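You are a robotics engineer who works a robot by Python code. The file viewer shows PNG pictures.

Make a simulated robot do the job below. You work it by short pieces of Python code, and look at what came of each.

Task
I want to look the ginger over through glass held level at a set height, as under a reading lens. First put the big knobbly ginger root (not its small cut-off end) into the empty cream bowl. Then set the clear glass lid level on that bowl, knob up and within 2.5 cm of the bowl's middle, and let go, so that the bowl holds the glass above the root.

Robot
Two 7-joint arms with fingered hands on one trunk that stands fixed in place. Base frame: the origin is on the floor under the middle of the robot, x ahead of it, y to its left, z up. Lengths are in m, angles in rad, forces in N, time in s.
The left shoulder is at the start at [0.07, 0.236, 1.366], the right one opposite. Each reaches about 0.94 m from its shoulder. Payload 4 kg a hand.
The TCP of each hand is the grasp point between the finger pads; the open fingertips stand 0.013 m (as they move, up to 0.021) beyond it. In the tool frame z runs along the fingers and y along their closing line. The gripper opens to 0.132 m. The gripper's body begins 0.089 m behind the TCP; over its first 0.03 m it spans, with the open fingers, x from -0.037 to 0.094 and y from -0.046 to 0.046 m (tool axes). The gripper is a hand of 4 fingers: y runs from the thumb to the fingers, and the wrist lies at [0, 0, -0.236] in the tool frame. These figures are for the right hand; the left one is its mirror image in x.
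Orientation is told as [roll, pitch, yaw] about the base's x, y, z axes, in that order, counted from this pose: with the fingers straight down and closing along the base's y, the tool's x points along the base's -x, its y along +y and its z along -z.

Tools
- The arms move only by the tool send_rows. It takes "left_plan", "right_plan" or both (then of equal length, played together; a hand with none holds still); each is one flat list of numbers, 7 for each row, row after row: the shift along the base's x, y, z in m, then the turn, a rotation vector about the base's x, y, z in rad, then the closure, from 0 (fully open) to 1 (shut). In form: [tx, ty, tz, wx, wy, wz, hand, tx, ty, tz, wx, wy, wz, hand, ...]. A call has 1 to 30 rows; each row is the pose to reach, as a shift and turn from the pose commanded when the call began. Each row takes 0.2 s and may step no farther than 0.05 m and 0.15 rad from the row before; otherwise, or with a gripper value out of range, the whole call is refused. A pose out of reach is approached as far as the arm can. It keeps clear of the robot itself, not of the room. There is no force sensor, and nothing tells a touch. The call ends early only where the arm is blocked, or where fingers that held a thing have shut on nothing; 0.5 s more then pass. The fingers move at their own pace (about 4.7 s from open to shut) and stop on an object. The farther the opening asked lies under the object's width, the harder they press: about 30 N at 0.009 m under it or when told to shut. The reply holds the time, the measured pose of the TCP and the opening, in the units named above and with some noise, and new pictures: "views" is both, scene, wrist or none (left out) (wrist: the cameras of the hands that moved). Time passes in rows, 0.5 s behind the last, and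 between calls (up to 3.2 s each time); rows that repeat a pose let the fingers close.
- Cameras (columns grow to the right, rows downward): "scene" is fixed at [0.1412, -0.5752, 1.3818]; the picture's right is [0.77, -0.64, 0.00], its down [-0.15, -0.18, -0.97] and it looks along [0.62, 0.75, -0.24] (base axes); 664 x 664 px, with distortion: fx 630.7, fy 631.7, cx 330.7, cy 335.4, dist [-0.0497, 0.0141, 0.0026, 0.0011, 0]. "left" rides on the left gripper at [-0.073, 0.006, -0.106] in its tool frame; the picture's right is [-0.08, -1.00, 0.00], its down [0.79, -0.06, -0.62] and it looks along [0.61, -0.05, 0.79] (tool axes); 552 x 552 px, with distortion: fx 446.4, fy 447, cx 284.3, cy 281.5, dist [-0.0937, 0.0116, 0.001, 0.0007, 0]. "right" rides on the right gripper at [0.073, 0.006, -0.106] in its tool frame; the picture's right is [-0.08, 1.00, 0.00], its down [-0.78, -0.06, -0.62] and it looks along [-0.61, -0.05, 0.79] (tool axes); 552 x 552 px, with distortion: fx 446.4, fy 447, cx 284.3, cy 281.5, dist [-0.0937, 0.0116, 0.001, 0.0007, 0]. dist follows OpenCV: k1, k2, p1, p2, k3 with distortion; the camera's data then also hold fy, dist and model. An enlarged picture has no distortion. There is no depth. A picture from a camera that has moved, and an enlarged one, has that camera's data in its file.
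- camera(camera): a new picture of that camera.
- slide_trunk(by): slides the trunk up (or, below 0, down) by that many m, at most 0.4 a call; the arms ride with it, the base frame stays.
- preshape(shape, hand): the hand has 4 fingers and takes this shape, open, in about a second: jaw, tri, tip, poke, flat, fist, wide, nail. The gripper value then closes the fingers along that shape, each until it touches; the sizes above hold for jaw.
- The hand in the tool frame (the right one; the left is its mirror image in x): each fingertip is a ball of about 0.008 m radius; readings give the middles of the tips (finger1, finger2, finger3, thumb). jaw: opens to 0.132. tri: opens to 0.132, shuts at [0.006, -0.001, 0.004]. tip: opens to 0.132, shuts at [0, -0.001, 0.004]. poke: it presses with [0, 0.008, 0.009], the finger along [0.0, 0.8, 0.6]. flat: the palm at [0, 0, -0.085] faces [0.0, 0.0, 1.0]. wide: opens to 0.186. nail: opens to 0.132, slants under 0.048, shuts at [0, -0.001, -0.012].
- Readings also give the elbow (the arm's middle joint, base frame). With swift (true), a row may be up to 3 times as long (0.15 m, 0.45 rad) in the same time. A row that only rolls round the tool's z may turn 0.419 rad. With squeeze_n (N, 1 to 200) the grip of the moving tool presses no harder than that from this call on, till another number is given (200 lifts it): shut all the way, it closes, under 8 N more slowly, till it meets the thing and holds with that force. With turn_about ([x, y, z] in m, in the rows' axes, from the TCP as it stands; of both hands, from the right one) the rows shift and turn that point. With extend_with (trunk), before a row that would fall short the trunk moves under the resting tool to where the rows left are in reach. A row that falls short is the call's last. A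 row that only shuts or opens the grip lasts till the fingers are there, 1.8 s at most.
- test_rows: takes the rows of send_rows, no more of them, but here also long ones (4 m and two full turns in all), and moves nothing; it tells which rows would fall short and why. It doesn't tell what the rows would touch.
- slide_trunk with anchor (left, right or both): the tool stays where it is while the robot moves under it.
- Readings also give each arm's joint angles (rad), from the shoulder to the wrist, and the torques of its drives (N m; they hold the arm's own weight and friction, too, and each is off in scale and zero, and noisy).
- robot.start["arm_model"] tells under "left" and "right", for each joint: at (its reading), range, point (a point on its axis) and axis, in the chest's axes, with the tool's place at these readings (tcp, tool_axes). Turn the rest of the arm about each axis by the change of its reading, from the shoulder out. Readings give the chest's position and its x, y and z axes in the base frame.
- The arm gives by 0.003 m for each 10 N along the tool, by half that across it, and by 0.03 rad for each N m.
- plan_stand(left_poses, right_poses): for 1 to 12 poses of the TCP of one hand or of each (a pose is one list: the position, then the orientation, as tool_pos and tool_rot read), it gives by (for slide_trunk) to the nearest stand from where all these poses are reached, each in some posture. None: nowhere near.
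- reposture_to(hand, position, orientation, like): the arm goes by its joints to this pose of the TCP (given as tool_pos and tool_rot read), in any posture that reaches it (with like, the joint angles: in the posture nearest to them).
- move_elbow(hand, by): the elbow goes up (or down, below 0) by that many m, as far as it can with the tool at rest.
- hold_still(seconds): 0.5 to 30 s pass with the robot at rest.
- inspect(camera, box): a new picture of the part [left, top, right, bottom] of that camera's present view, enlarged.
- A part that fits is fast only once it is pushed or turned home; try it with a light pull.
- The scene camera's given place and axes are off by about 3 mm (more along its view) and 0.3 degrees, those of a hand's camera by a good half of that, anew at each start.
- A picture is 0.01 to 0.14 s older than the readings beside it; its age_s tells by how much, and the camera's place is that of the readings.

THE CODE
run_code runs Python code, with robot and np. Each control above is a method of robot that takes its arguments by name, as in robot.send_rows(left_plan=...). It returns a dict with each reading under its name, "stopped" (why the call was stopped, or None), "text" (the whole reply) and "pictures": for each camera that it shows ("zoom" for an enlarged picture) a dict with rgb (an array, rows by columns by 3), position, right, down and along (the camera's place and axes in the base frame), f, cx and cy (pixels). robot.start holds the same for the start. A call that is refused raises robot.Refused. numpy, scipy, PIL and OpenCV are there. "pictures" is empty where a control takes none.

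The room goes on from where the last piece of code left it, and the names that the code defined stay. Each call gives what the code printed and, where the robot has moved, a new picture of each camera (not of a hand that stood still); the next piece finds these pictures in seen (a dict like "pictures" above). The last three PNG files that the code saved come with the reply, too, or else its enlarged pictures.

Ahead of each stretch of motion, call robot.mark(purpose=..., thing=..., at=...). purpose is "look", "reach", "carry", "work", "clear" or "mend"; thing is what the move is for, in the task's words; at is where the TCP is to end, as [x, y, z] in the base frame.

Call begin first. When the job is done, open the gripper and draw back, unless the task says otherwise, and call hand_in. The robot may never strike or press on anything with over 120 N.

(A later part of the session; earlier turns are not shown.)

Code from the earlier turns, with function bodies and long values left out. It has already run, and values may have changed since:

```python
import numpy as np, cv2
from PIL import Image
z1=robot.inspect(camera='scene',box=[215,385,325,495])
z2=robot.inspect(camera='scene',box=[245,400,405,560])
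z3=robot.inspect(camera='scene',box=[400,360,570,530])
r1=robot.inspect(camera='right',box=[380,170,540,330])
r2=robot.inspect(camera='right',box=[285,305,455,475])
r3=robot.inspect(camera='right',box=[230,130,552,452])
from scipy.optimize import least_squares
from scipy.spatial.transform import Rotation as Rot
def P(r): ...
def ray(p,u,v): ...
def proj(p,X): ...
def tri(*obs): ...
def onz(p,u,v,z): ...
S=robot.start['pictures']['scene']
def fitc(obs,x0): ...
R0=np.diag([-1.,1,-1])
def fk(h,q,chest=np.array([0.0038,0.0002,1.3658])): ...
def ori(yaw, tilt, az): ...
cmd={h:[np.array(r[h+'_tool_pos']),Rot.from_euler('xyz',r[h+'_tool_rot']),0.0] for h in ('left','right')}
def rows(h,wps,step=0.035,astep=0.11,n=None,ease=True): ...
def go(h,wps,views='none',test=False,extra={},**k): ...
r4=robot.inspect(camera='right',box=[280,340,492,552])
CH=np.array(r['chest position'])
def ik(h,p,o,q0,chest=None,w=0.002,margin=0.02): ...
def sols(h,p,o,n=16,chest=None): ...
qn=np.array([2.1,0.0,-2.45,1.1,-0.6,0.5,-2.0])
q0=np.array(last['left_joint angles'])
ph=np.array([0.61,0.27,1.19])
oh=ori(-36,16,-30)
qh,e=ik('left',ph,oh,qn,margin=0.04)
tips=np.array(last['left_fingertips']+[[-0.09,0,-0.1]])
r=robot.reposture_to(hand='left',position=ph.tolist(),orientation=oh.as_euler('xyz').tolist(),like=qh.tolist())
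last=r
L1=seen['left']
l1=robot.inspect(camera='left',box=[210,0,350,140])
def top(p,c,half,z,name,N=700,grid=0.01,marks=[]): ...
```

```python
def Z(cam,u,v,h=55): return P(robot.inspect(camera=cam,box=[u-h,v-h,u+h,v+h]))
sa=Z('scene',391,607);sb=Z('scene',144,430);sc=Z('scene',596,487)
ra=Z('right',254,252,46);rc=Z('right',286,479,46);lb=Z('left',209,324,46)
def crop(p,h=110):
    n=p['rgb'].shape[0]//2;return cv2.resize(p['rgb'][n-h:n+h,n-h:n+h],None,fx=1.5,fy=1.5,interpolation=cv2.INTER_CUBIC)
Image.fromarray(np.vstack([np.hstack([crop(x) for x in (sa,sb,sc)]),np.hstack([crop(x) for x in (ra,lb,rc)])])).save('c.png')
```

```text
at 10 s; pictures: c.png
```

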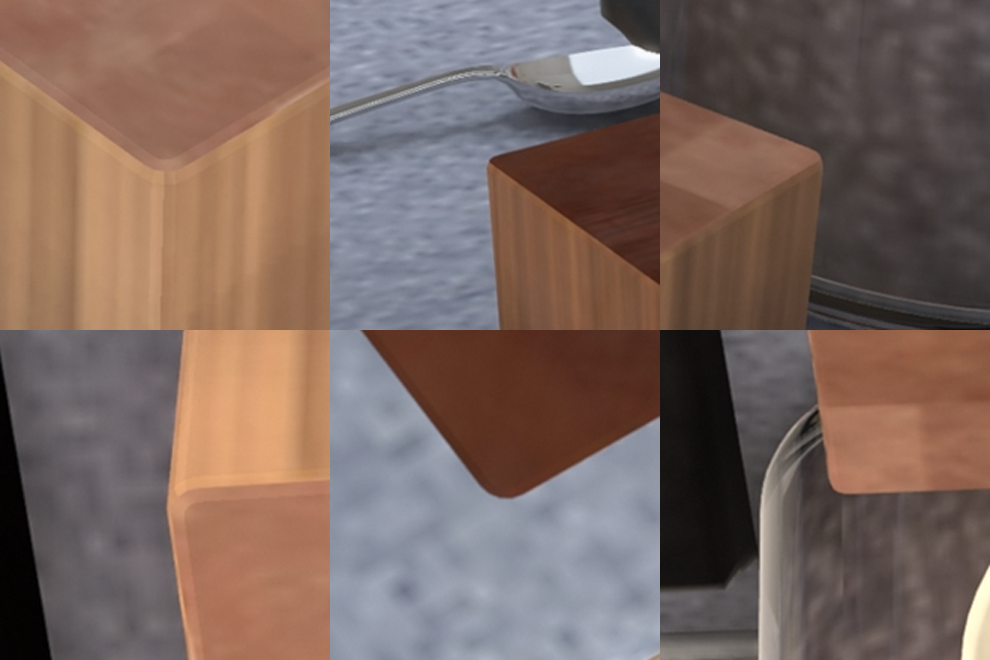

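```python
def cp(p,u,v,h=110):
    n=p['rgb'].shape[0]//2;return (p,n-h+u/1.5,n-h+v/1.5)
def adj(p,d,e=None):
    M=np.array([p['right'],p['down'],p['along']]).T
    q=dict(p);M2=M@Rot.from_rotvec(d[3:]).as_matrix();pos=p['position']+M@d[:3]
    if e is not None: M2=M2@Rot.from_rotvec(e[3:]).as_matrix();pos=pos+e[:3]
    q['position']=pos;q['right'],q['down'],q['along']=M2.T;return q
# observation: (camera, view id, picture, u, v, sigma px)
PT={ 'A':([.5267,-.2008,.972],True,[('s',0,*cp(sa,165,163),4),('r',2,*cp(ra,183,503-330),4),('r',1,P(r3),56,99,2)]),
 'B':([.5328,.3955,.972],True,[('s',0,*cp(sb,166,160),3),('l',3,*cp(lb,177,158),5)]),
 'C':([.9,-.2,.972],True,[('s',0,*cp(sc,153,155),4),('r',2,*cp(rc,176,161),4)]),
 'crumb':([.6643,.0014,.972],False,[('s',0,P(z2),462,376,1.5),('r',1,P(r1),152,338,1.5),('r',4,P(r4),442,14,1.5)]),
 'knob':([.635,.039,1.027],False,[('s',0,P(z2),322,202,3),('r',1,P(r1),309,357,3)]),
 'lobe':([.65,.232,.978],False,[('s',0,P(z1),240,314,6),('l',3,P(l1),358,358,8)]),
 'cut':([.677,.232,.978],False,[('s',0,P(z1),322,291,3),('l',3,P(l1),291,220,5)]),
}
CI={'bowl':([.82,-.083,1.056,.095],[('s',0,P(z3),[(50,235),(596,275),(270,153),(370,356),(150,165),(200,335),(500,193),(520,339),(100,296)],2),
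     ('r',1,P(r2),[(44,298),(483,265),(280,146),(240,422),(130,181),(400,166),(100,388),(400,381)],2),
     ('r',4,P(r4),[(56,396),(473,368),(290,279),(250,484),(150,305),(400,294)],2)]),
    'lid':([.635,.038,.982,.09],[('s',0,P(z2),[(52,348),(597,335),(320,473),(150,449),(500,438),(180,241),(480,243)],3),
     ('r',1,P(r1),[(30,305),(330,68),(230,467),(140,130),(80,425),(440,93)],3)])}
def circ_res(p,x,pts):
    out=[]
    for u,v in pts:
        X=onz(p,u,v,x[2]);a=np.arctan2(X[1]-x[1],X[0]-x[0])+np.array([-.01,0,.01])
        q=proj(p,np.c_[x[0]+x[3]*np.cos(a),x[1]+x[3]*np.sin(a),x[2]+0*a]);e=q[2]-q[0];e/=np.linalg.norm(e)
        out.append(e[0]*(v-q[1,1])-e[1]*(u-q[1,0]))
    return np.array(out)
def bundle():
    global CAL,EST
    vs=sorted({o[1] for v in PT.values() for o in v[2]}|{o[1] for v in CI.values() for o in v[1]});vs=[v for v in vs if v]
    x0=np.r_[np.zeros(18+6*len(vs)),0.97,np.concatenate([v[0] for v in PT.values()]),np.concatenate([v[0] for v in CI.values()])]
    def un(x):
        cal=dict(s=x[:6],r=x[6:12],l=x[12:18]);ev={v:x[18+6*i:24+6*i] for i,v in enumerate(vs)};i=18+6*len(vs);est={'zb':x[i]};i+=1
        for k in PT: est[k]=x[i:i+3];i+=3
        for k in CI: est[k]=x[i:i+4];i+=4
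        return cal,ev,est
    def res(x):
        cal,ev,est=un(x);o=[cal['s']/[.003,.003,.005,.005,.005,.005],cal['r']/[.0018,.0018,.003,.003,.003,.003],cal['l']/[.0018,.0018,.003,.003,.003,.003]]
        o+=[e/[.0006,.0006,.0006,.0015,.0015,.0015] for e in ev.values()]
        for k,(_,onb,obs) in PT.items():
            if onb:o.append([(est[k][2]-est['zb'])/.0006])
            for c,v,p,u,w,s in obs:o.append((proj(adj(p,cal[c],ev.get(v)),est[k])[0]-[u,w])/s)
        o.append([(est['crumb'][2]-est['zb']-.001)/.0007]);o.append((est['knob'][:2]-est['lid'][:2])/.0005)
        for k,(_,obs) in CI.items():
            for c,v,p,pts,s in obs:o.append(circ_res(adj(p,cal[c],ev.get(v)),est[k],pts)/s)
        return np.concatenate(o)
    s=least_squares(res,x0,x_scale=.002,loss='soft_l1',max_nfev=25)
    CAL,ev,EST=un(s.x);sd=un(np.sqrt(np.diag(np.linalg.inv(s.jac.T@s.jac))))[2]
    print('rms',np.sqrt((s.fun**2).mean()).round(2),'max',abs(s.fun).max().round(1))
    for k in CAL:print(k,CAL[k].round(4))
    for k in EST:print(k,np.round(EST[k],4),np.round(sd[k],4))
bundle()
```

```text
rms 0.39 max 1.4
s [-0.0022  0.0005 -0.0044 -0.0005 -0.0039  0.0036]
r [-0.0002  0.0015  0.001   0.0026  0.      0.0005]
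l [-0.      0.0002  0.0016 -0.0002 -0.      0.0001]
zb 0.9699 0.0034
A [ 0.5261 -0.1985  0.9699] [0.0025 0.0019 0.0035]
B [0.5283 0.398  0.9699] [0.0022 0.0028 0.0034]
C [ 0.923  -0.2005  0.9698] [0.0057 0.0026 0.0035]
crumb [0.6598 0.0018 0.9711] [0.003  0.0024 0.0035]
knob [0.6315 0.0392 1.0276] [0.0031 0.0028 0.0036]
lobe [0.6474 0.2348 0.9771] [0.0024 0.0024 0.0035]
cut [0.6734 0.2335 0.9771] [0.0022 0.0022 0.0032]
bowl [ 0.8166 -0.0817  1.0546  0.095 ] [0.0039 0.0023 0.003  0.0008]
lid [0.6316 0.0392 0.981  0.0898] [0.0031 0.0028 0.0037 0.0009]
at 10 s; pictures: none, as the robot has not moved
```

```python
og=ori(-45,4,-45);pg=np.array([0.6535,0.2475,0.986])
p1=np.array([0.650,0.251,1.04]);o1=ori(-44,7,-45)
t=go('left',[(p1,o1,0.5),(pg,og,0.5)],test=True);print(t['text'])
if 'short' not in t['text'] or 'no row' in t['text'].lower():
    robot.mark(purpose='reach',thing='big knobbly ginger root',at=pg.tolist())
    r=go('left',[(p1,o1,0.5)],n=10);print(r['text']);last=r
```

```text
every row is in reach
left fingertips at the last pose, as now bent (base frame): [[0.722, 0.283, 0.983], [0.706, 0.3, 0.981], [0.69, 0.316, 0.979], [0.6, 0.194, 0.982]]
clock: 12.1
left_tool_pos: [0.6491, 0.251, 1.0376]
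left_tool_rot: [-0.005, -0.122, -0.765]
left_gripper_width: 0.0709
left_shape: jaw
left_fingertips: [[-0.0232, 0.0422, 0.0039], [-0.0003, 0.0419, 0.0041], [0.0225, 0.0423, 0.0049], [0.0001, -0.0455, 0.0036]]
left_joint angles: [2.232, 0.463, -2.423, 1.396, -1.009, 0.651, -2.997]
left_joint torques: [21.28, -2.99, 6.37, -4.53, 0.43, -0.21, -0.02]
left_elbow: [0.3361, 0.3718, 1.4029]
right_tool_pos: [0.3778, -0.1615, 1.1913]
right_tool_rot: [0.001, 0.0, -0.001]
right_gripper_width: 0.1319
right_shape: jaw
right_fingertips: [[0.0232, 0.0742, 0.0047], [-0.0003, 0.0738, 0.0053], [-0.0229, 0.0743, 0.0044], [0.0002, -0.0743, 0.0044]]
right_joint angles: [-0.328, 2.557, 1.023, 2.162, -1.206, 0.944, 1.466]
right_joint torques: [10.39, 3.37, 4.46, -6.61, 0.01, 0.09, 0.02]
right_elbow: [0.1837, -0.4045, 1.5099]
left joints allow a turn about the tool's z of: [0.0, -6.109]
trunk travel left (down, up): [-0.705, 0.235]
chest position: [0.0045, -0.0005, 1.2254]
chest axes: [[1.0, 0.0, -0.0033], [0.0, 1.0, -0.0001], [0.0033, 0.0001, 1.0]]
at 12 s; pictures: scene, left
```

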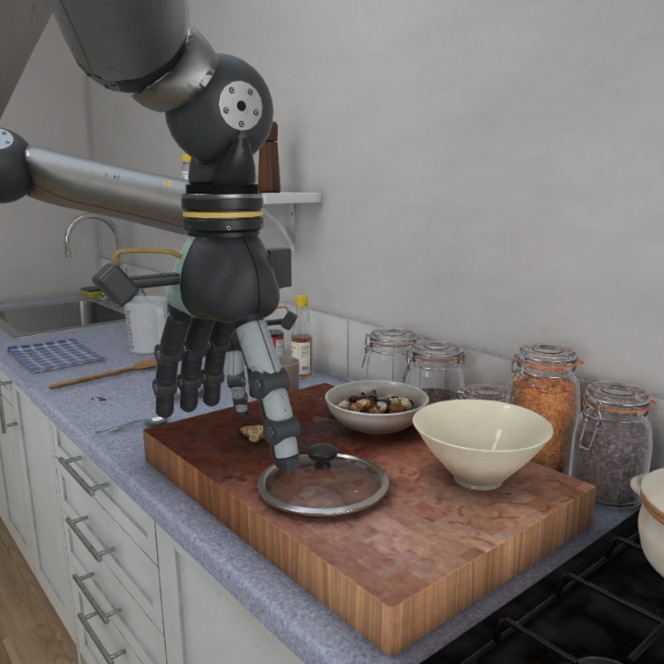

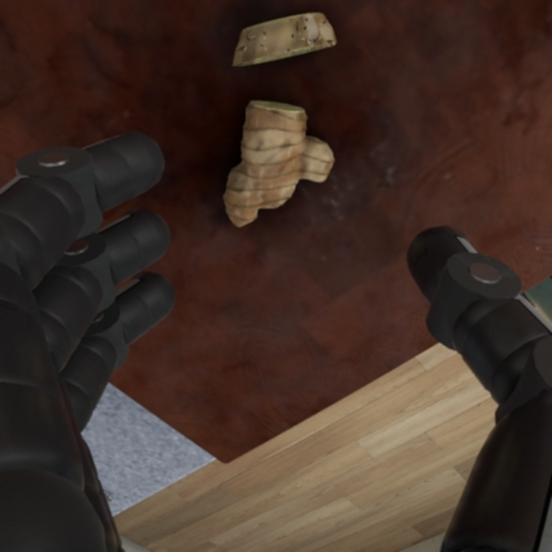

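```python
L2=seen['left']
l2=robot.inspect(camera='left',box=[160,0,400,240])
lb2=Z('left',225,462,46)
print('B',tri(cp(lb,177,165),(L2,225,463)))
print('tip',tri((P(l1),175,488),(L2,240,225)))
top(L2,(0.66,0.24),0.06,0.979,'top.png',marks=[(pg[0],pg[1],.002)])
Image.fromarray(P(l2)['rgb']).save('l1.png')
Image.fromarray(crop(lb2)).save('c.png')
```

```text
B (array([0.5286, 0.3983, 0.9711]), [0.0004, 0.0004])
tip (array([0.6469, 0.276 , 0.9806]), [0.0, 0.0])
at 12 s; pictures: top.png, l1.png, c.png
```

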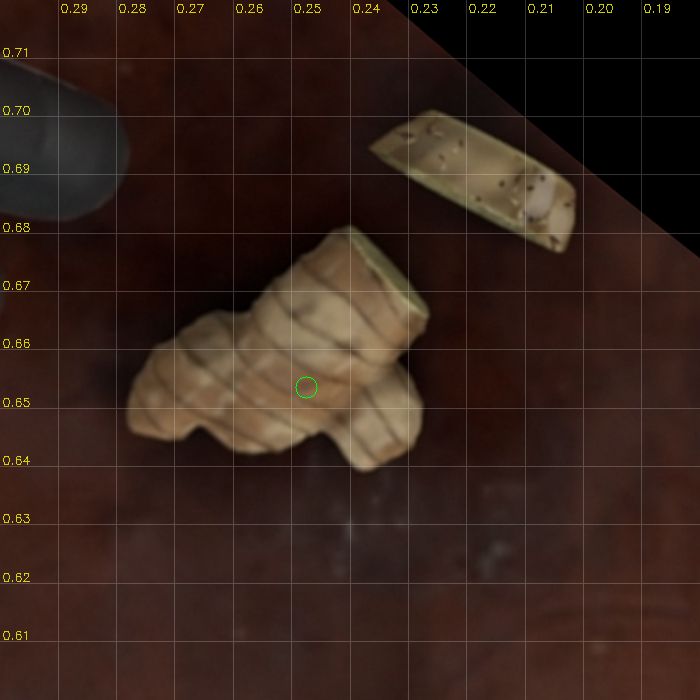

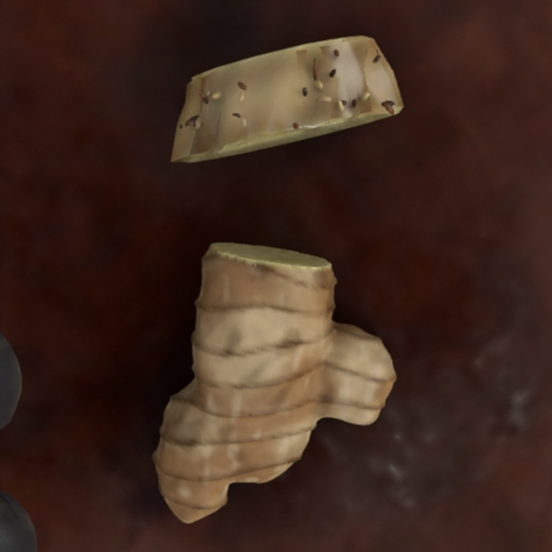

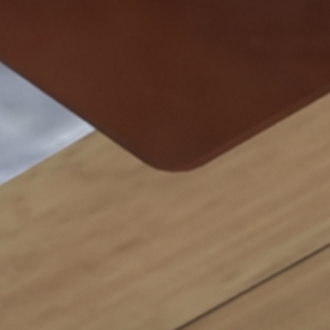

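```python
cmd['left'][0]=np.array(last['left_tool_pos'])
og=ori(-43,4,-45);pg=np.array([0.6532,0.2478,0.9865])
print(go('left',[(pg,og,0.56)],test=True)['text'])
r=go('left',[(pg,og,0.56)],n=6);last=r
def show(r,h):
    for k in ('stopped','clock',h+'_tool_pos',h+'_tool_rot',h+'_gripper_width',h+'_fingertips',h+'_joint angles',h+'_joint torques','chest position'):print(k,r[k])
show(r,'left')
```

```text
every row is in reach
left fingertips at the last pose, as now bent (base frame): [[0.7, 0.263, 0.985], [0.683, 0.278, 0.984], [0.666, 0.294, 0.982], [0.623, 0.214, 0.985]]
stopped None
clock 13.7
left_tool_pos [0.6532, 0.2481, 0.9888]
left_tool_rot [0.001, -0.068, -0.748]
left_gripper_width 0.0575
left_fingertips [[-0.0239, 0.0371, 0.0048], [0.0006, 0.0373, 0.0045], [0.0229, 0.0362, 0.0046], [-0.0004, -0.0377, 0.0029]]
left_joint angles [2.131, 0.408, -2.438, 1.344, -0.986, 0.618, -2.971]
left_joint torques [22.94, -2.19, 6.09, -4.15, 0.28, -0.2, -0.04]
chest position [0.0046, -0.0006, 1.2254]
at 14 s; pictures: scene, left
```

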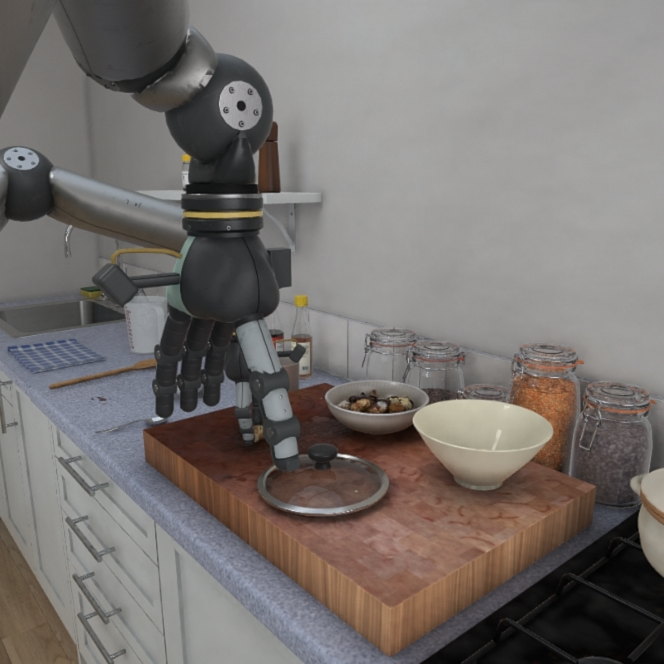

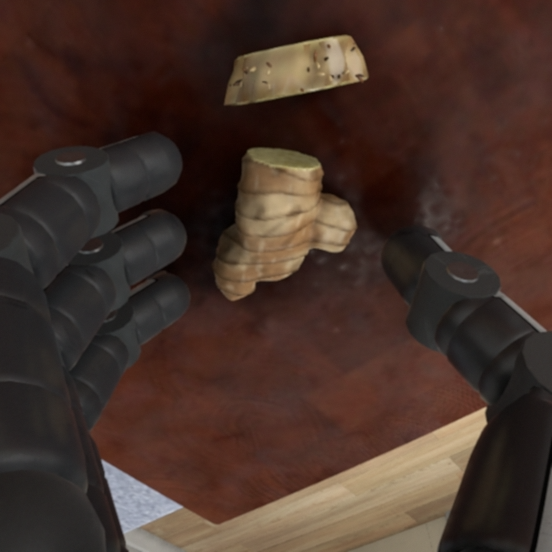

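```python
L3=seen['left']
print('B',tri(cp(lb,177,165),cp(lb2,173,168),(L3,222,523)))
print('lobe',tri((P(l1),360,358),(P(l2),352,376),(L3,328,222)))
print('cut',tri((P(l1),291,220),(P(l2),270,257),(L3,283,159)))
g=Z('scene',255,425)
```

```text
B (array([0.5275, 0.3984, 0.9699]), [0.0005, 0.0012, 0.0016])
lobe (array([0.6482, 0.2351, 0.976 ]), [0.0012, 0.0009, 0.0012])
cut (array([0.6741, 0.2333, 0.98  ]), [0.0003, 0.0008, 0.0006])
at 14 s; pictures: 059_zoom.png
```

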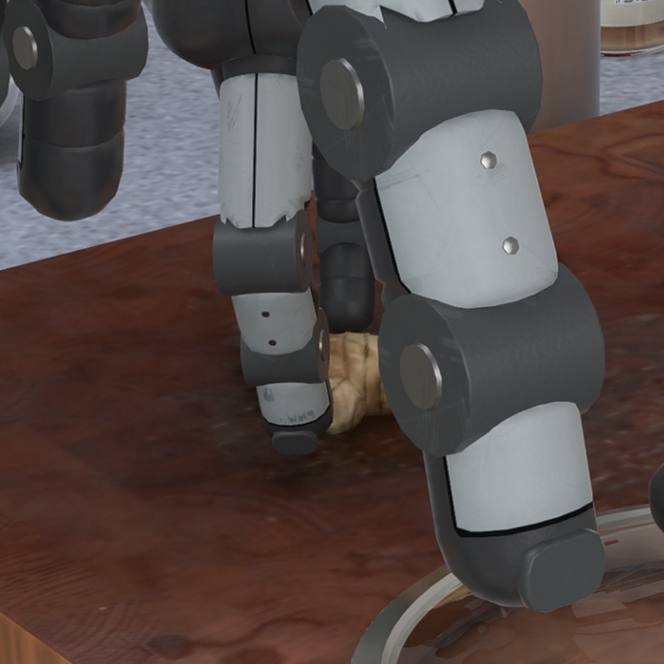

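```python
cmd['left'][0]=np.array(last['left_tool_pos'])
og=ori(-42,3,-45);pg=np.array([0.6534,0.2479,0.9856])
a=rows('left',[(pg,og,0.6)],n=2)
b=np.tile(a[-1],(2,1));b[:,6]=1.0
r=robot.send_rows(left_plan=np.vstack([a,b]).ravel().tolist(),squeeze_n=14);last=r
cmd['left']=[pg,og,1.0]
show(r,'left')
```

```text
stopped None
clock 16.4
left_tool_pos [0.6547, 0.2476, 0.9861]
left_tool_rot [-0.004, -0.055, -0.733]
left_gripper_width 0.0301
left_fingertips [[-0.0227, 0.0213, 0.0055], [0.0, 0.0211, 0.0056], [0.0222, 0.0217, 0.0046], [0.0001, -0.0249, 0.0033]]
left_joint angles [2.121, 0.391, -2.442, 1.323, -0.997, 0.632, -2.964]
left_joint torques [22.35, -2.17, 5.5, -4.8, 0.29, -0.07, -0.05]
chest position [0.0043, -0.0005, 1.2254]
at 16 s; pictures: scene, left
```

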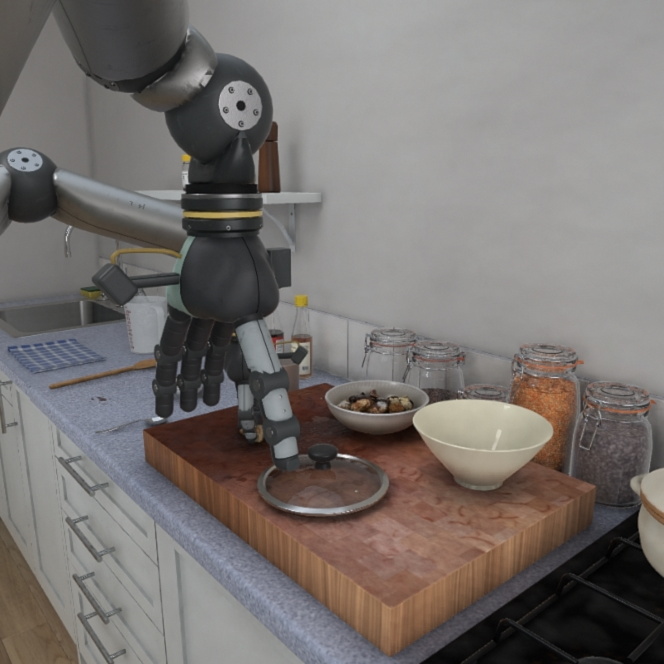

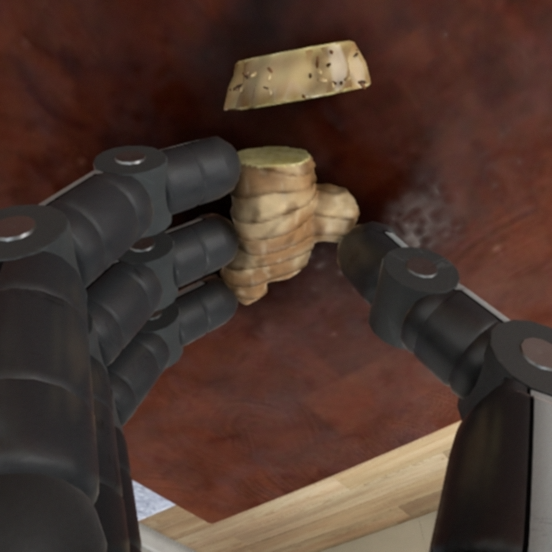

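```python
robot.mark(purpose='carry',thing='big knobbly ginger root',at=[0.815,-0.081,1.012])
r=go('left',[([0.655,0.247,1.005],ori(-41,4,-45),1.0),([0.662,0.232,1.04],ori(-37,9,-38),1.0)],n=5);last=r
show(r,'left')
```

```text
stopped stopped in row 4 (left hand): the held thing left the tool; the commanded pose is now the measured one
clock 17.6
left_tool_pos [0.6611, 0.2359, 1.0301]
left_tool_rot [-0.006, -0.125, -0.672]
left_gripper_width 0.0126
left_fingertips [[-0.0229, 0.0146, 0.0045], [0.001, 0.0137, 0.0046], [0.0235, 0.0139, 0.0051], [-0.0002, -0.0177, 0.0038]]
left_joint angles [2.187, 0.424, -2.393, 1.346, -1.016, 0.635, -2.899]
left_joint torques [21.88, -2.63, 5.79, -4.91, 0.44, -0.05, -0.08]
chest position [0.0043, -0.0006, 1.2254]
at 18 s; pictures: scene, left
```

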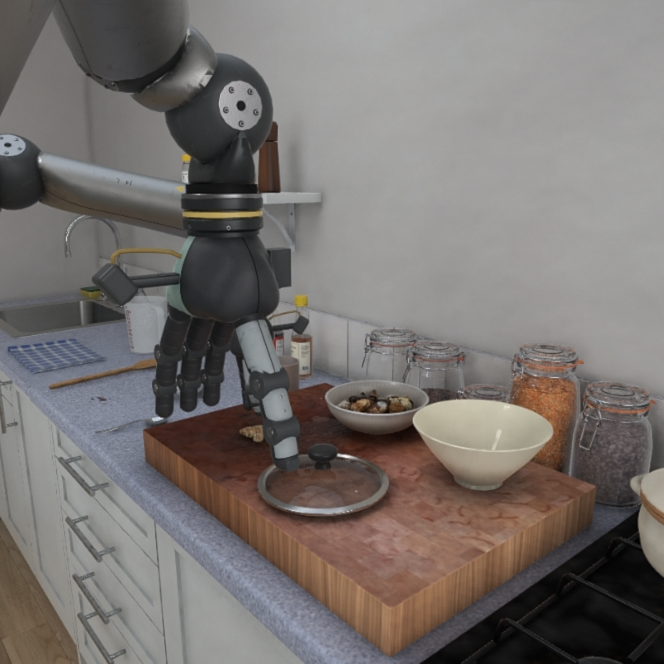

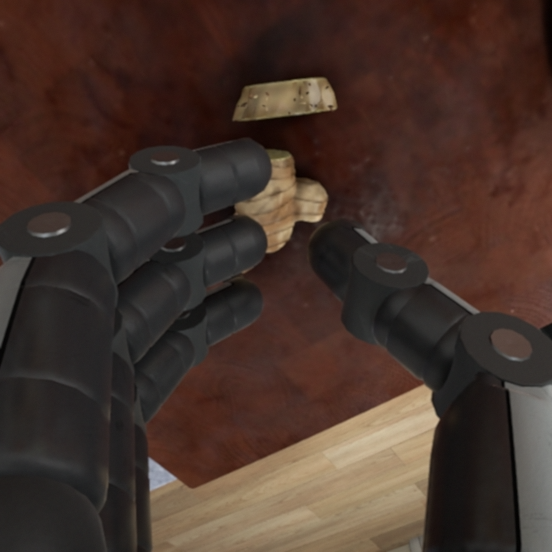

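```python
L4=seen['left'];r4_=last
def sync(h,r,g=None):
    cmd[h]=[np.array(r[h+'_tool_pos']),Rot.from_euler('xyz',r[h+'_tool_rot']),cmd[h][2] if g is None else g]
sync('left',last,0.9)
def tipsw(r,h): return np.array(r[h+'_tool_pos'])+np.array(r[h+'_fingertips'])@(Rot.from_euler('xyz',r[h+'_tool_rot']).as_matrix()@R0).T
def balls(p,Xs,name,rad=0.008,k=2):
    im=cv2.resize(p['rgb'],None,fx=k,fy=k,interpolation=cv2.INTER_CUBIC);im=(255*(im/255.)**0.6).astype(np.uint8)
    for X in Xs:
        d=X-p['position'];d/=np.linalg.norm(d);a=np.cross(d,[.1,.3,1]);a/=np.linalg.norm(a);b=np.cross(d,a);t=np.linspace(0,6.283,40)[:,None]
        for u,v in proj(p,X+rad*(np.cos(t)*a+np.sin(t)*b)): cv2.circle(im,(int((u+.5)*k),int((v+.5)*k)),1,(0,255,0),-1)
    Image.fromarray(im).save(name)
balls(L4,tipsw(last,'left'),'b.png')
def rect(p,z,c=(0.64,0.29),half=0.09,N=360):
    g=np.linspace(half,-half,N);X,Y=np.meshgrid(c[0]+g,c[1]+g,indexing='ij')
    uv=proj(p,np.c_[X.ravel(),Y.ravel(),np.full(N*N,z)]).reshape(N,N,2).astype(np.float32)
    im=cv2.remap(cv2.GaussianBlur(p['rgb'].astype(np.float32),(0,0),1),uv[...,0],uv[...,1],cv2.INTER_LINEAR)
    m=((im[...,0]>1.55*im[...,1])&(im[...,0]>25)).astype(np.uint8);m=cv2.erode(m,np.ones((13,13)))
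    gI=np.log(im[...,0]+5);mf=m.astype(np.float32)
    gI=cv2.GaussianBlur(gI*mf,(0,0),1.5)/(cv2.GaussianBlur(mf,(0,0),1.5)+1e-6)-cv2.GaussianBlur(gI*mf,(0,0),7)/(cv2.GaussianBlur(mf,(0,0),7)+1e-6)
    return gI*mf,mf
from scipy.signal import fftconvolve
for A_,B_ in ((L1,L3),(L1,L2),(L2,L3)):
  o=[]
  for z in np.arange(0.964,0.977,0.0015):
    a,ma=rect(A_,z);b,mb=rect(B_,z);f=lambda x,y:fftconvolve(x,y[::-1,::-1],'same')[170:191,170:191]
    c=f(a,b)/np.sqrt(f(a*a,mb)*f(ma,b*b));o.append('%.4f:%.3f'%(z,c.max()))
  print(o)
top(L4,(0.66,0.24),0.06,0.979,'top.png')
```

```text
['0.9640:0.573', '0.9655:0.662', '0.9670:0.745', '0.9685:0.818', '0.9700:0.861', '0.9715:0.875', '0.9730:0.852', '0.9745:0.798', '0.9760:0.716']
['0.9640:0.772', '0.9655:0.806', '0.9670:0.839', '0.9685:0.866', '0.9700:0.879', '0.9715:0.879', '0.9730:0.875', '0.9745:0.862', '0.9760:0.840']
['0.9640:0.796', '0.9655:0.833', '0.9670:0.854', '0.9685:0.880', '0.9700:0.889', '0.9715:0.896', '0.9730:0.891', '0.9745:0.877', '0.9760:0.856']
at 18 s; pictures: b.png, top.png
```

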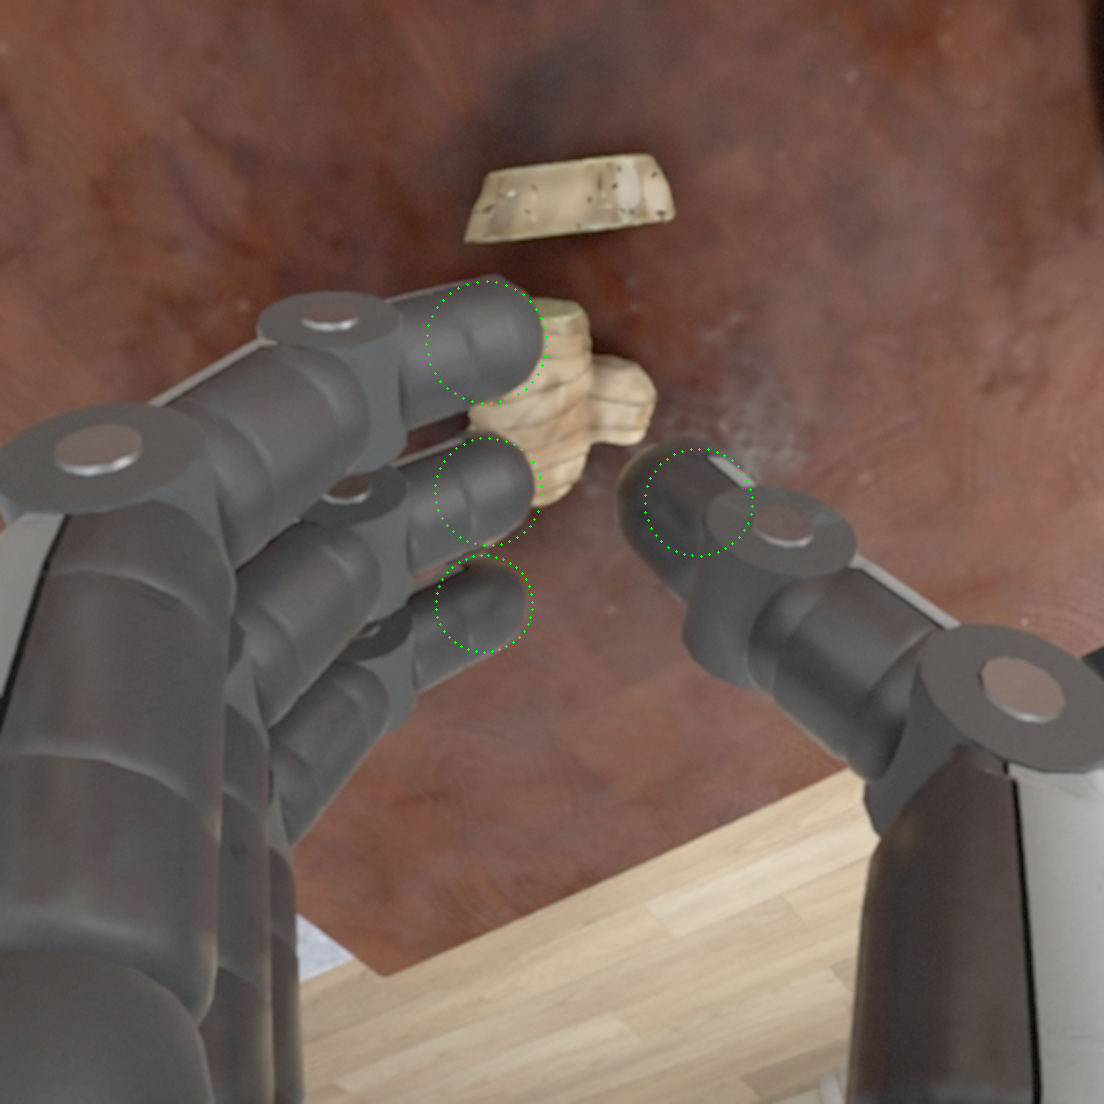

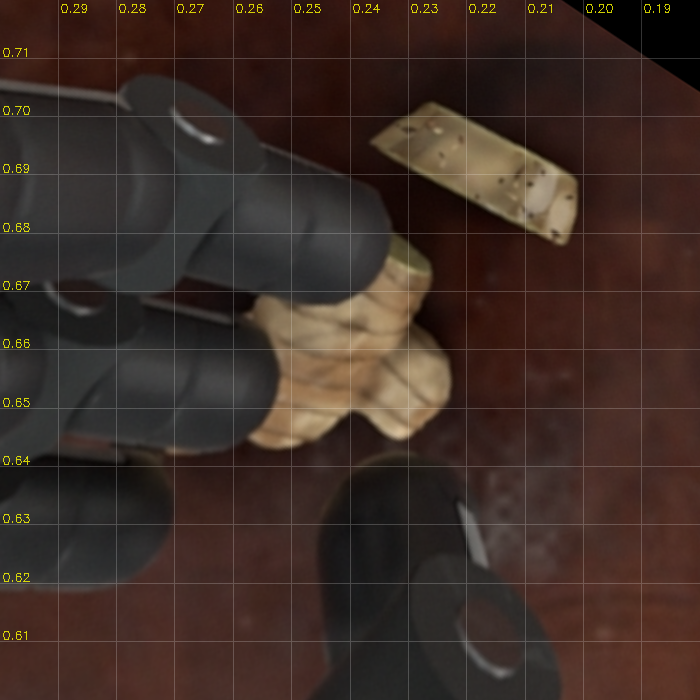

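```python
og=ori(-44,4,-5);pg=np.array([0.655,0.2542,0.9838])
p1=pg+[0,0,0.017]
t=go('left',[(p1,og,0.55),(pg,og,0.6)],test=True);print(t['text'])
robot.mark(purpose='mend',thing='big knobbly ginger root',at=pg.tolist())
if t['text'].startswith('every'):
    r=go('left',[(p1+[0.002,-0.005,0.016],ori(-42,5,-15),0.58),(p1,og,0.58)],n=7);last=r
    show(r,'left')
    L5=robot.camera(camera='left')['pictures']['left']
    Rm=og.as_matrix()@R0
    mk=[(*(pg+Rm@np.array(t))[:2],.008) for t in ([-.023,.022,.005],[0,.022,.005],[.023,.022,.005],[0,-.022,.004])]
    top(L5,(0.66,0.245),0.06,0.980,'top.png',marks=mk)
```

```text
every row is in reach
left fingertips at the last pose, as now bent (base frame): [[0.68, 0.247, 0.981], [0.663, 0.263, 0.98], [0.647, 0.279, 0.978], [0.646, 0.246, 0.979]]
stopped None
clock 19.7
left_tool_pos [0.6556, 0.2544, 1.002]
left_tool_rot [0.043, -0.053, -0.769]
left_gripper_width 0.0535
left_fingertips [[-0.0229, 0.035, 0.0051], [-0.0002, 0.0354, 0.0054], [0.023, 0.0351, 0.0044], [-0.0005, -0.0373, 0.0045]]
left_joint angles [2.162, 0.393, -2.454, 1.351, -1.009, 0.607, -2.99]
left_joint torques [23.09, -2.25, 5.69, -4.65, 0.17, -0.25, 0.02]
chest position [0.0047, -0.0006, 1.2254]
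at 20 s; pictures: scene, left, top.png
```

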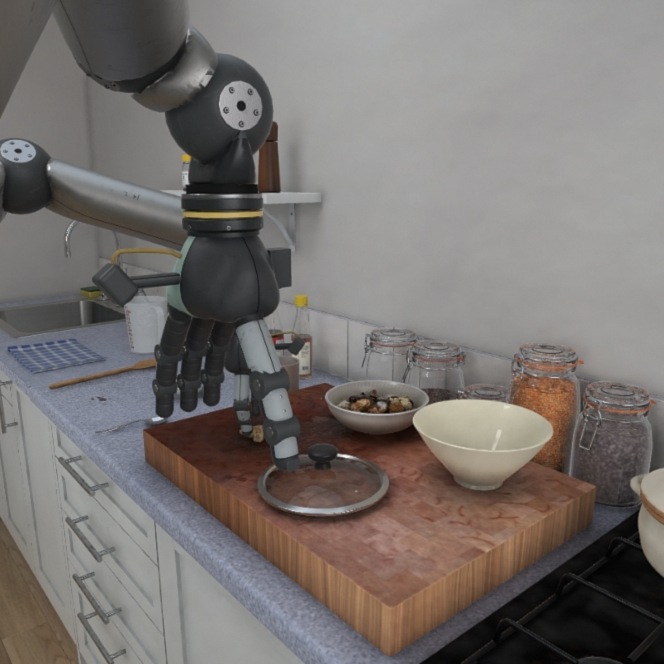

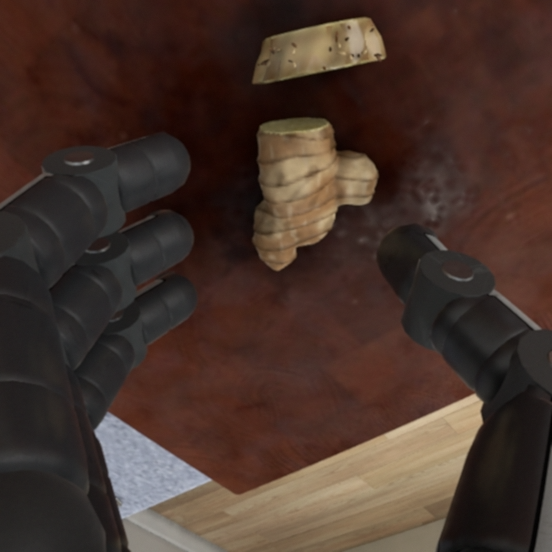

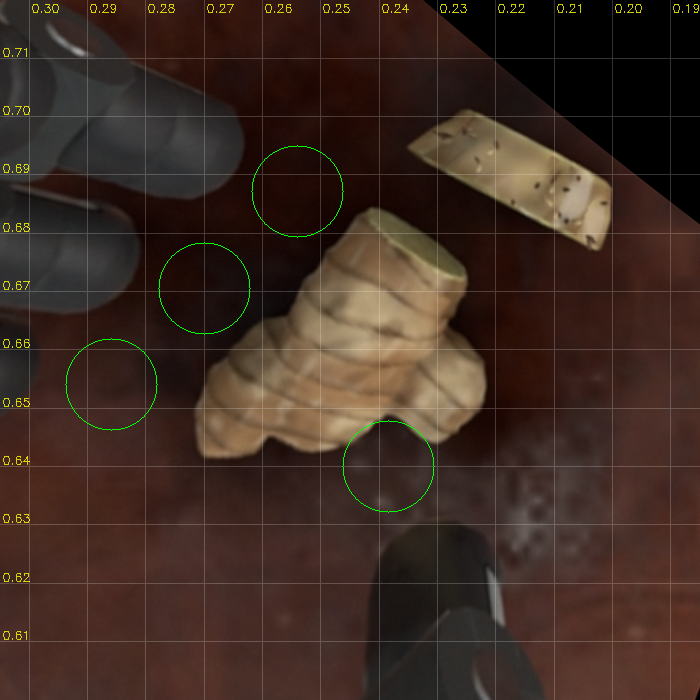

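```python
cmd['left'][0]=np.array(last['left_tool_pos'])
pg=np.array([0.6527,0.2523,0.9835])
a=rows('left',[(pg,og,0.62)],n=4)
b=np.tile(a[-1],(2,1));b[:,6]=1.0
r=robot.send_rows(left_plan=np.vstack([a,b]).ravel().tolist(),squeeze_n=10);last=r
cmd['left']=[pg,og,1.0]
show(r,'left')
```

```text
stopped None
clock 23.4
left_tool_pos [0.652, 0.2515, 0.9847]
left_tool_rot [0.043, -0.053, -0.769]
left_gripper_width 0.0204
left_fingertips [[-0.0232, 0.0186, 0.0041], [0.0002, 0.01, 0.0057], [0.0232, 0.007, 0.0038], [-0.0004, -0.0248, 0.003]]
left_joint angles [2.136, 0.401, -2.445, 1.372, -0.988, 0.572, -2.969]
left_joint torques [21.09, -1.88, 4.98, -4.16, 0.13, -0.24, -0.05]
chest position [0.004, -0.0008, 1.2254]
at 23 s; pictures: scene, left
```

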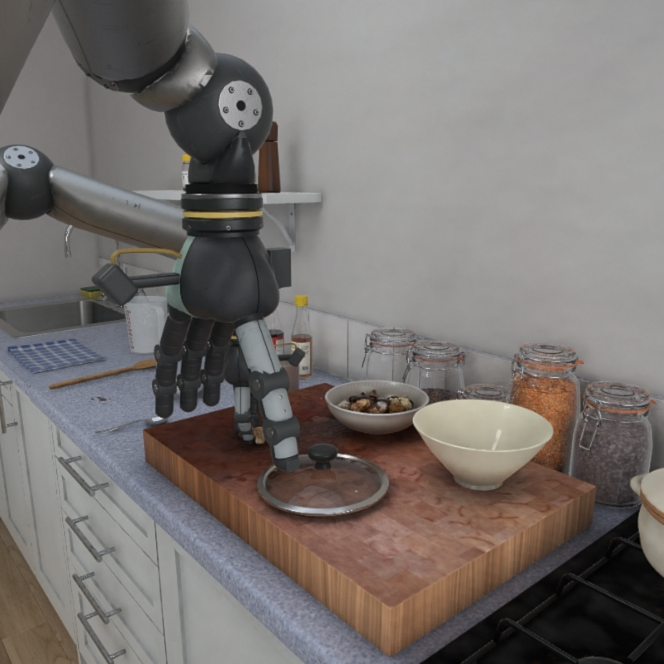

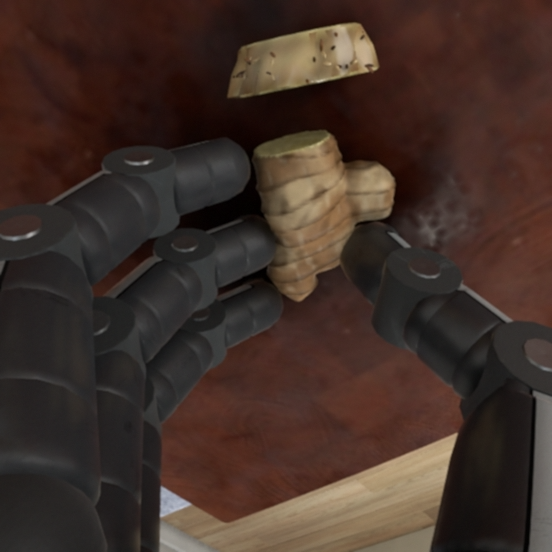

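```python
robot.mark(purpose='carry',thing='big knobbly ginger root',at=[0.815,-0.081,1.012])
r=go('left',[(pg+[0,0,0.022],ori(-42,6,-15),1.0)],n=4);last=r
show(r,'left')
```

```text
stopped None
clock 24.4
left_tool_pos [0.6522, 0.2516, 1.0048]
left_tool_rot [0.049, -0.09, -0.737]
left_gripper_width 0.0205
left_fingertips [[-0.0232, 0.0186, 0.0041], [0.0002, 0.01, 0.0057], [0.0232, 0.0065, 0.0031], [-0.0004, -0.0248, 0.003]]
left_joint angles [2.18, 0.44, -2.424, 1.414, -0.997, 0.555, -2.936]
left_joint torques [21.7, -3.23, 6.11, -4.94, 0.21, -0.09, -0.08]
chest position [0.0044, -0.0005, 1.2254]
at 24 s; pictures: scene, left
```

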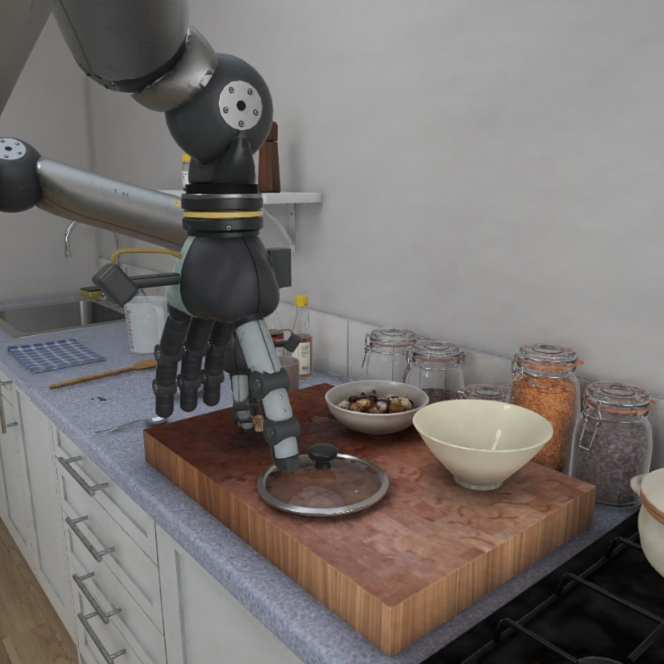

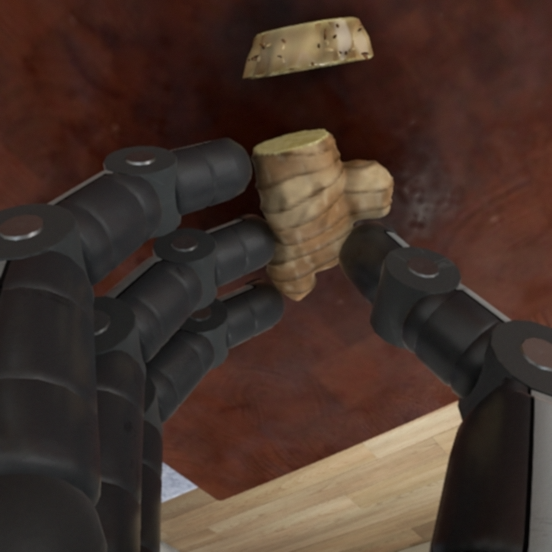

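```python
W=[([0.668,0.21,1.07],ori(-36,16,-20),1.0),([0.735,0.055,1.112],ori(-27,30,-22),1.0),([0.80,-0.074,1.105],ori(-23,37,-23),1.0)]
t=go('left',W+[([0.812,-0.079,1.014],ori(-23,35,-23),1.0)],test=True);print(t['text'])
if t['text'].startswith('every'):
    r=go('left',W,n=18);last=r
    show(r,'left')
    g=Z('scene',480,400,100)
```

```text
every row is in reach
left fingertips at the last pose, as now bent (base frame): [[0.838, -0.069, 1.023], [0.819, -0.07, 1.008], [0.799, -0.066, 0.997], [0.803, -0.102, 1.011]]
stopped None
clock 29.2
left_tool_pos [0.8003, -0.0744, 1.105]
left_tool_rot [-0.001, -0.65, -0.402]
left_gripper_width 0.0205
left_fingertips [[-0.0232, 0.0186, 0.0041], [0.0002, 0.01, 0.0057], [0.0232, 0.0065, 0.0031], [-0.0004, -0.0248, 0.003]]
left_joint angles [2.002, -0.106, -2.122, 0.841, -0.826, 0.312, -2.36]
left_joint torques [25.18, 3.05, 5.1, -5.24, 1.04, -0.56, -0.07]
chest position [0.0047, -0.0017, 1.2269]
at 29 s; pictures: scene, left, 074_zoom.png
```

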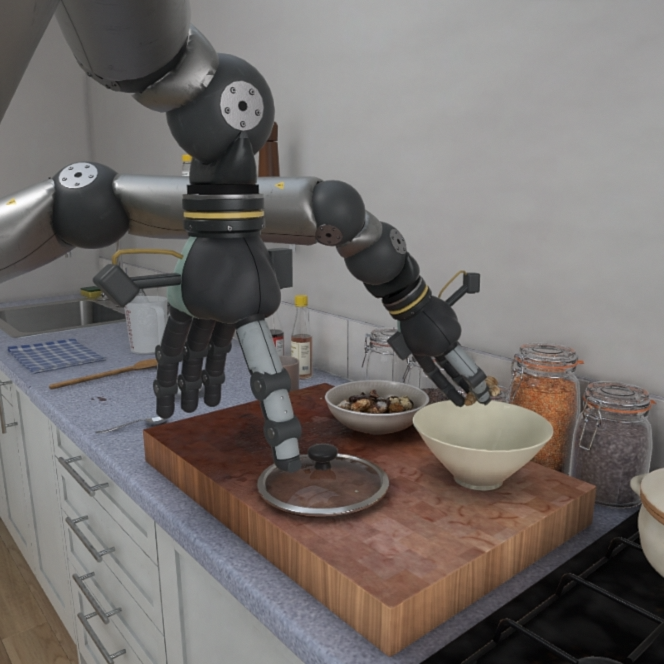

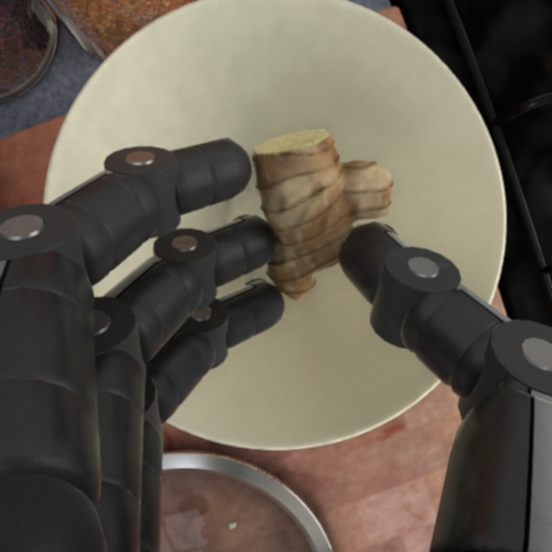

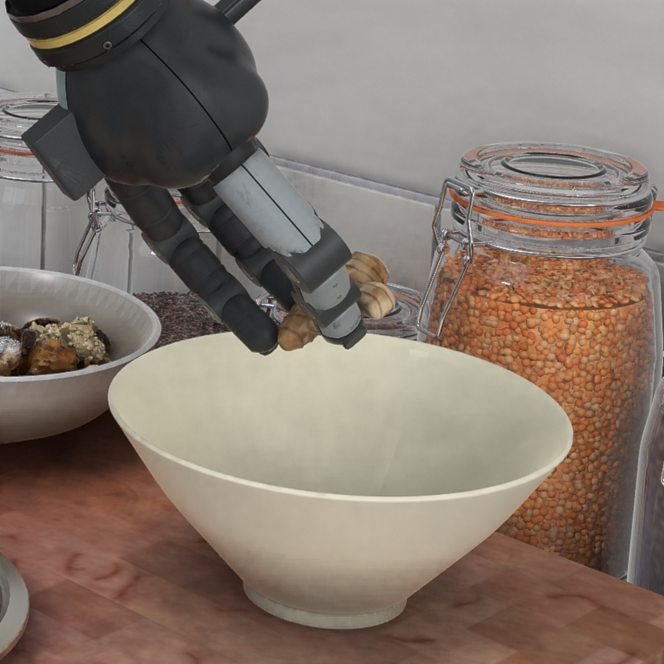

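```python
L6=seen['left']
from scipy.ndimage import map_coordinates
def edges(p,x,angs,w=0.004,sign=-1,cal=None,ch=None,thr=12):
    q=adj(p,cal) if cal is not None else p
    I=p['rgb'].astype(float);I=I[...,1] if ch is None else I@ch;I=cv2.GaussianBlur(I,(0,0),0.8);out=[]
    for a in np.radians(angs):
        rr=x[3]+np.linspace(-w,w,81)
        uv=proj(q,np.c_[x[0]+rr*np.cos(a),x[1]+rr*np.sin(a),x[2]+0*rr])
        if uv.min()<2 or uv.max()>I.shape[0]-3: continue
        v=map_coordinates(I,[uv[:,1],uv[:,0]],order=3);d=sign*np.gradient(v)/np.linalg.norm(uv[1]-uv[0]);i=d.argmax()
        if d[i]>thr and 0<i<80: out.append(tuple(uv[i]))
    return out
def cfit(p,pts,z):
    X=np.array([onz(p,u,v,z) for u,v in pts])[:,:2]
    s=least_squares(lambda c:np.linalg.norm(X-c[:2],axis=1)-c[2],[*X.mean(0),.09],loss='cauchy',f_scale=.0004);return s.x,s.fun
e6=edges(L6,EST['bowl'],np.arange(0,360,6),w=0.007,thr=6)
c,f=cfit(L6,e6,1.056);print(c,len(e6),(abs(f)<.0006).sum())
e6=[e for e,x in zip(e6,f) if abs(x)<.0006]
CI['bowl'][1].append(('l',6,L6,e6[::2],1))
PT['crumb'][2].append(('l',6,L6,233,525,1));PT['C'][2].append(('l',6,L6,397,8,1.5))
PT['B'][2].append(('l',7,*cp(lb2,173,160),6));PT['B'][2].append(('l',8,L3,222,521,2))
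PT['cut'][2].append(('l',7,P(l2),270,257,3));PT['cut'][2].append(('l',8,L3,283,159,1.5))
bundle()
Tp=np.array(last['left_tool_pos']);TR=Rot.from_euler('xyz',last['left_tool_rot']).as_matrix()@R0
for n,(u,v) in dict(boxlow=(72,200),boxup=(22,137),knuckle=(152,250),tip=(255,350)).items():
    o,d=ray(adj(g,CAL['s']),u,v);o=TR.T@(o-Tp);d=TR.T@d
    print(n,[(o+d*(y-o[1])/d[1]).round(3) for y in (0,0.02,0.04)])
```

```text
[ 0.81924667 -0.080474    0.09539223] 39 38
rms 0.42 max 1.9
s [-0.0019  0.0001 -0.0062 -0.0004 -0.0049  0.002 ]
r [ 0.0001  0.0014  0.0002  0.0017  0.0009 -0.0009]
l [-0.0003  0.0003  0.0013 -0.0012 -0.0005  0.0007]
zb 0.9691 0.0023
A [ 0.527 -0.198  0.969] [0.0017 0.0016 0.0023]
B [0.5278 0.3996 0.9691] [0.0019 0.0022 0.0023]
C [ 0.9266 -0.1992  0.969 ] [0.0025 0.0018 0.0023]
crumb [0.6609 0.0032 0.9703] [0.0017 0.0015 0.0023]
knob [0.6325 0.041  1.0269] [0.0021 0.002  0.0027]
lobe [0.6472 0.2356 0.9769] [0.002  0.0022 0.0029]
cut [0.6731 0.2346 0.977 ] [0.0016 0.0017 0.0023]
bowl [ 0.8187 -0.08    1.0542  0.0956] [0.0018 0.0015 0.0021 0.0005]
lid [0.6326 0.0409 0.9801 0.0902] [0.0021 0.002  0.0026 0.0007]
boxlow [array([ 0.052,  0.   , -0.103]), array([ 0.049,  0.02 , -0.093]), array([ 0.046,  0.04 , -0.083])]
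boxup [array([ 0.052,  0.   , -0.138]), array([ 0.049,  0.02 , -0.129]), array([ 0.046,  0.04 , -0.119])]
knuckle [array([ 0.038,  0.   , -0.063]), array([ 0.035,  0.02 , -0.052]), array([ 0.031,  0.04 , -0.04 ])]
tip [array([0.029, 0.   , 0.004]), array([0.025, 0.02 , 0.017]), array([0.021, 0.04 , 0.03 ])]
at 29 s; pictures: none, as the robot has not moved
```

```python
B=EST['bowl'];zs=adj(P(z3),CAL['s'])
sil=[(72,278),(100,322),(130,363),(160,398),(185,425),(207,447),(560,333),(530,367),(490,401),(450,432),(420,455),(402,467)]
zz=np.arange(0.98,1.056,0.005);prof=np.array([min(np.linalg.norm(onz(zs,u,v,z)[:2]-B[:2]) for u,v in sil+[(50,235),(596,275)]) for z in zz])
print(np.c_[zz,prof].round(4).T)
for n,(u,v,x) in dict(dip=(140,158,-.033),pip=(21,227,-.034),tip_=(423,267,-.011),tmid=(541,354,-.013)).items():
    o,d=ray(L6,u,v);o=TR.T@(o-Tp);d=TR.T@d;print(n,(o+d*(x-o[0])/d[0]).round(4))
```

```text
[[0.98   0.985  0.99   0.995  1.     1.005  1.01   1.015  1.02   1.025
  1.03   1.035  1.04   1.045  1.05   1.055 ]
 [0.0388 0.0438 0.0482 0.0527 0.0565 0.0617 0.0656 0.069  0.0739 0.0766
  0.0795 0.0838 0.0866 0.0887 0.0923 0.0947]]
dip [-0.033   0.0367 -0.0092]
pip [-0.034   0.0485 -0.0426]
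tip_ [-0.011  -0.0341 -0.0141]
tmid [-0.013  -0.0512 -0.0451]
at 29 s; pictures: none, as the robot has not moved
```

```python
pz=np.linspace(0.983,1.0555,80);pr=np.interp(pz,zz+0.001,prof)-0.005
wall=np.vstack([np.c_[pr,pz],np.c_[np.linspace(0,pr[0],30),np.full(30,0.983)]])
def sph(op):
    return np.array([[.023,.015+op,.005,.0095],[.023,.034+op,-.009,.012],[.023,.047+op*.6,-.043,.013],[.023,.04,-.088,.013],
      [0,-.022-op,.004,.011],[0,-.034-op,-.014,.014],[0,-.051-op*.6,-.045,.016],[.05,0,-.098,.001],[.05,.03,-.098,.001],[.015,-.02,-.10,.022],[-.023,.034+op,-.009,.012]])
def clear(p,o,op):
    s=sph(op);X=p+s[:,:3]@(o.as_matrix()@R0).T;rz=np.c_[np.linalg.norm(X[:,:2]-B[:2],axis=1),X[:,2]]
    return np.linalg.norm(rz[:,None]-wall,axis=2).min(1)-s[:,3]
for yaw in (-23,-10,0):
 for z in (1.012,1.016,1.02):
  ob=ori(yaw,36,-23)
  best=max((clear(np.array([B[0]+dx,B[1]+dy,z]),ob,.012).min()-.05*np.hypot(dx,dy),dx,dy) for dx in np.arange(-.012,.0121,.002) for dy in np.arange(-.016,.0121,.002))
  p=np.array([B[0]+best[1],B[1]+best[2],z]);print(yaw,p.round(4),clear(p,ob,.012).round(3),ik('left',p,ob,np.array(last['left_joint angles']))[0].round(2))
```

```text
-23 [ 0.8307 -0.092   1.012 ] [ 0.002 -0.     0.005  0.016 -0.    -0.001  0.002  0.008  0.006  0.018
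  0.01 ] [ 1.75 -0.33 -2.42  0.42 -0.64  0.51 -2.3 ]
-23 [ 0.8307 -0.092   1.016 ] [0.006 0.002 0.007 0.018 0.003 0.002 0.003 0.011 0.01  0.021 0.013] [ 1.76 -0.33 -2.42  0.42 -0.65  0.52 -2.3 ]
-23 [ 0.8307 -0.092   1.02  ] [0.01  0.005 0.009 0.021 0.005 0.005 0.005 0.015 0.014 0.024 0.015] [ 1.77 -0.33 -2.42  0.42 -0.65  0.52 -2.3 ]
-10 [ 0.8227 -0.094   1.012 ] [-0.001 -0.001 -0.001  0.007  0.     0.     0.002  0.006  0.004  0.017
  0.013] [ 1.75 -0.3  -2.25  0.46 -0.75  0.4  -2.2 ]
-10 [ 0.8287 -0.094   1.016 ] [0.003 0.003 0.004 0.013 0.003 0.003 0.007 0.011 0.006 0.023 0.012] [ 1.75 -0.33 -2.36  0.4  -0.69  0.49 -2.13]
-10 [ 0.8267 -0.094   1.02  ] [0.007 0.005 0.005 0.014 0.005 0.005 0.008 0.014 0.01  0.025 0.015] [ 1.76 -0.32 -2.32  0.41 -0.72  0.47 -2.16]
0 [ 0.8267 -0.094   1.012 ] [-0.003 -0.001 -0.003  0.006  0.002  0.004  0.01   0.008  0.002  0.022
  0.008] [ 1.73 -0.33 -2.3   0.39 -0.74  0.45 -2.02]
0 [ 0.8307 -0.094   1.016 ] [0.001 0.002 0.001 0.011 0.004 0.006 0.013 0.013 0.005 0.028 0.009] [ 1.73 -0.35 -2.39  0.36 -0.68  0.53 -1.95]
0 [ 0.8287 -0.096   1.02  ] [0.005 0.006 0.004 0.013 0.005 0.006 0.012 0.016 0.009 0.029 0.013] [ 1.74 -0.35 -2.37  0.36 -0.7   0.51 -1.96]
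at 29 s; pictures: none, as the robot has not moved
```

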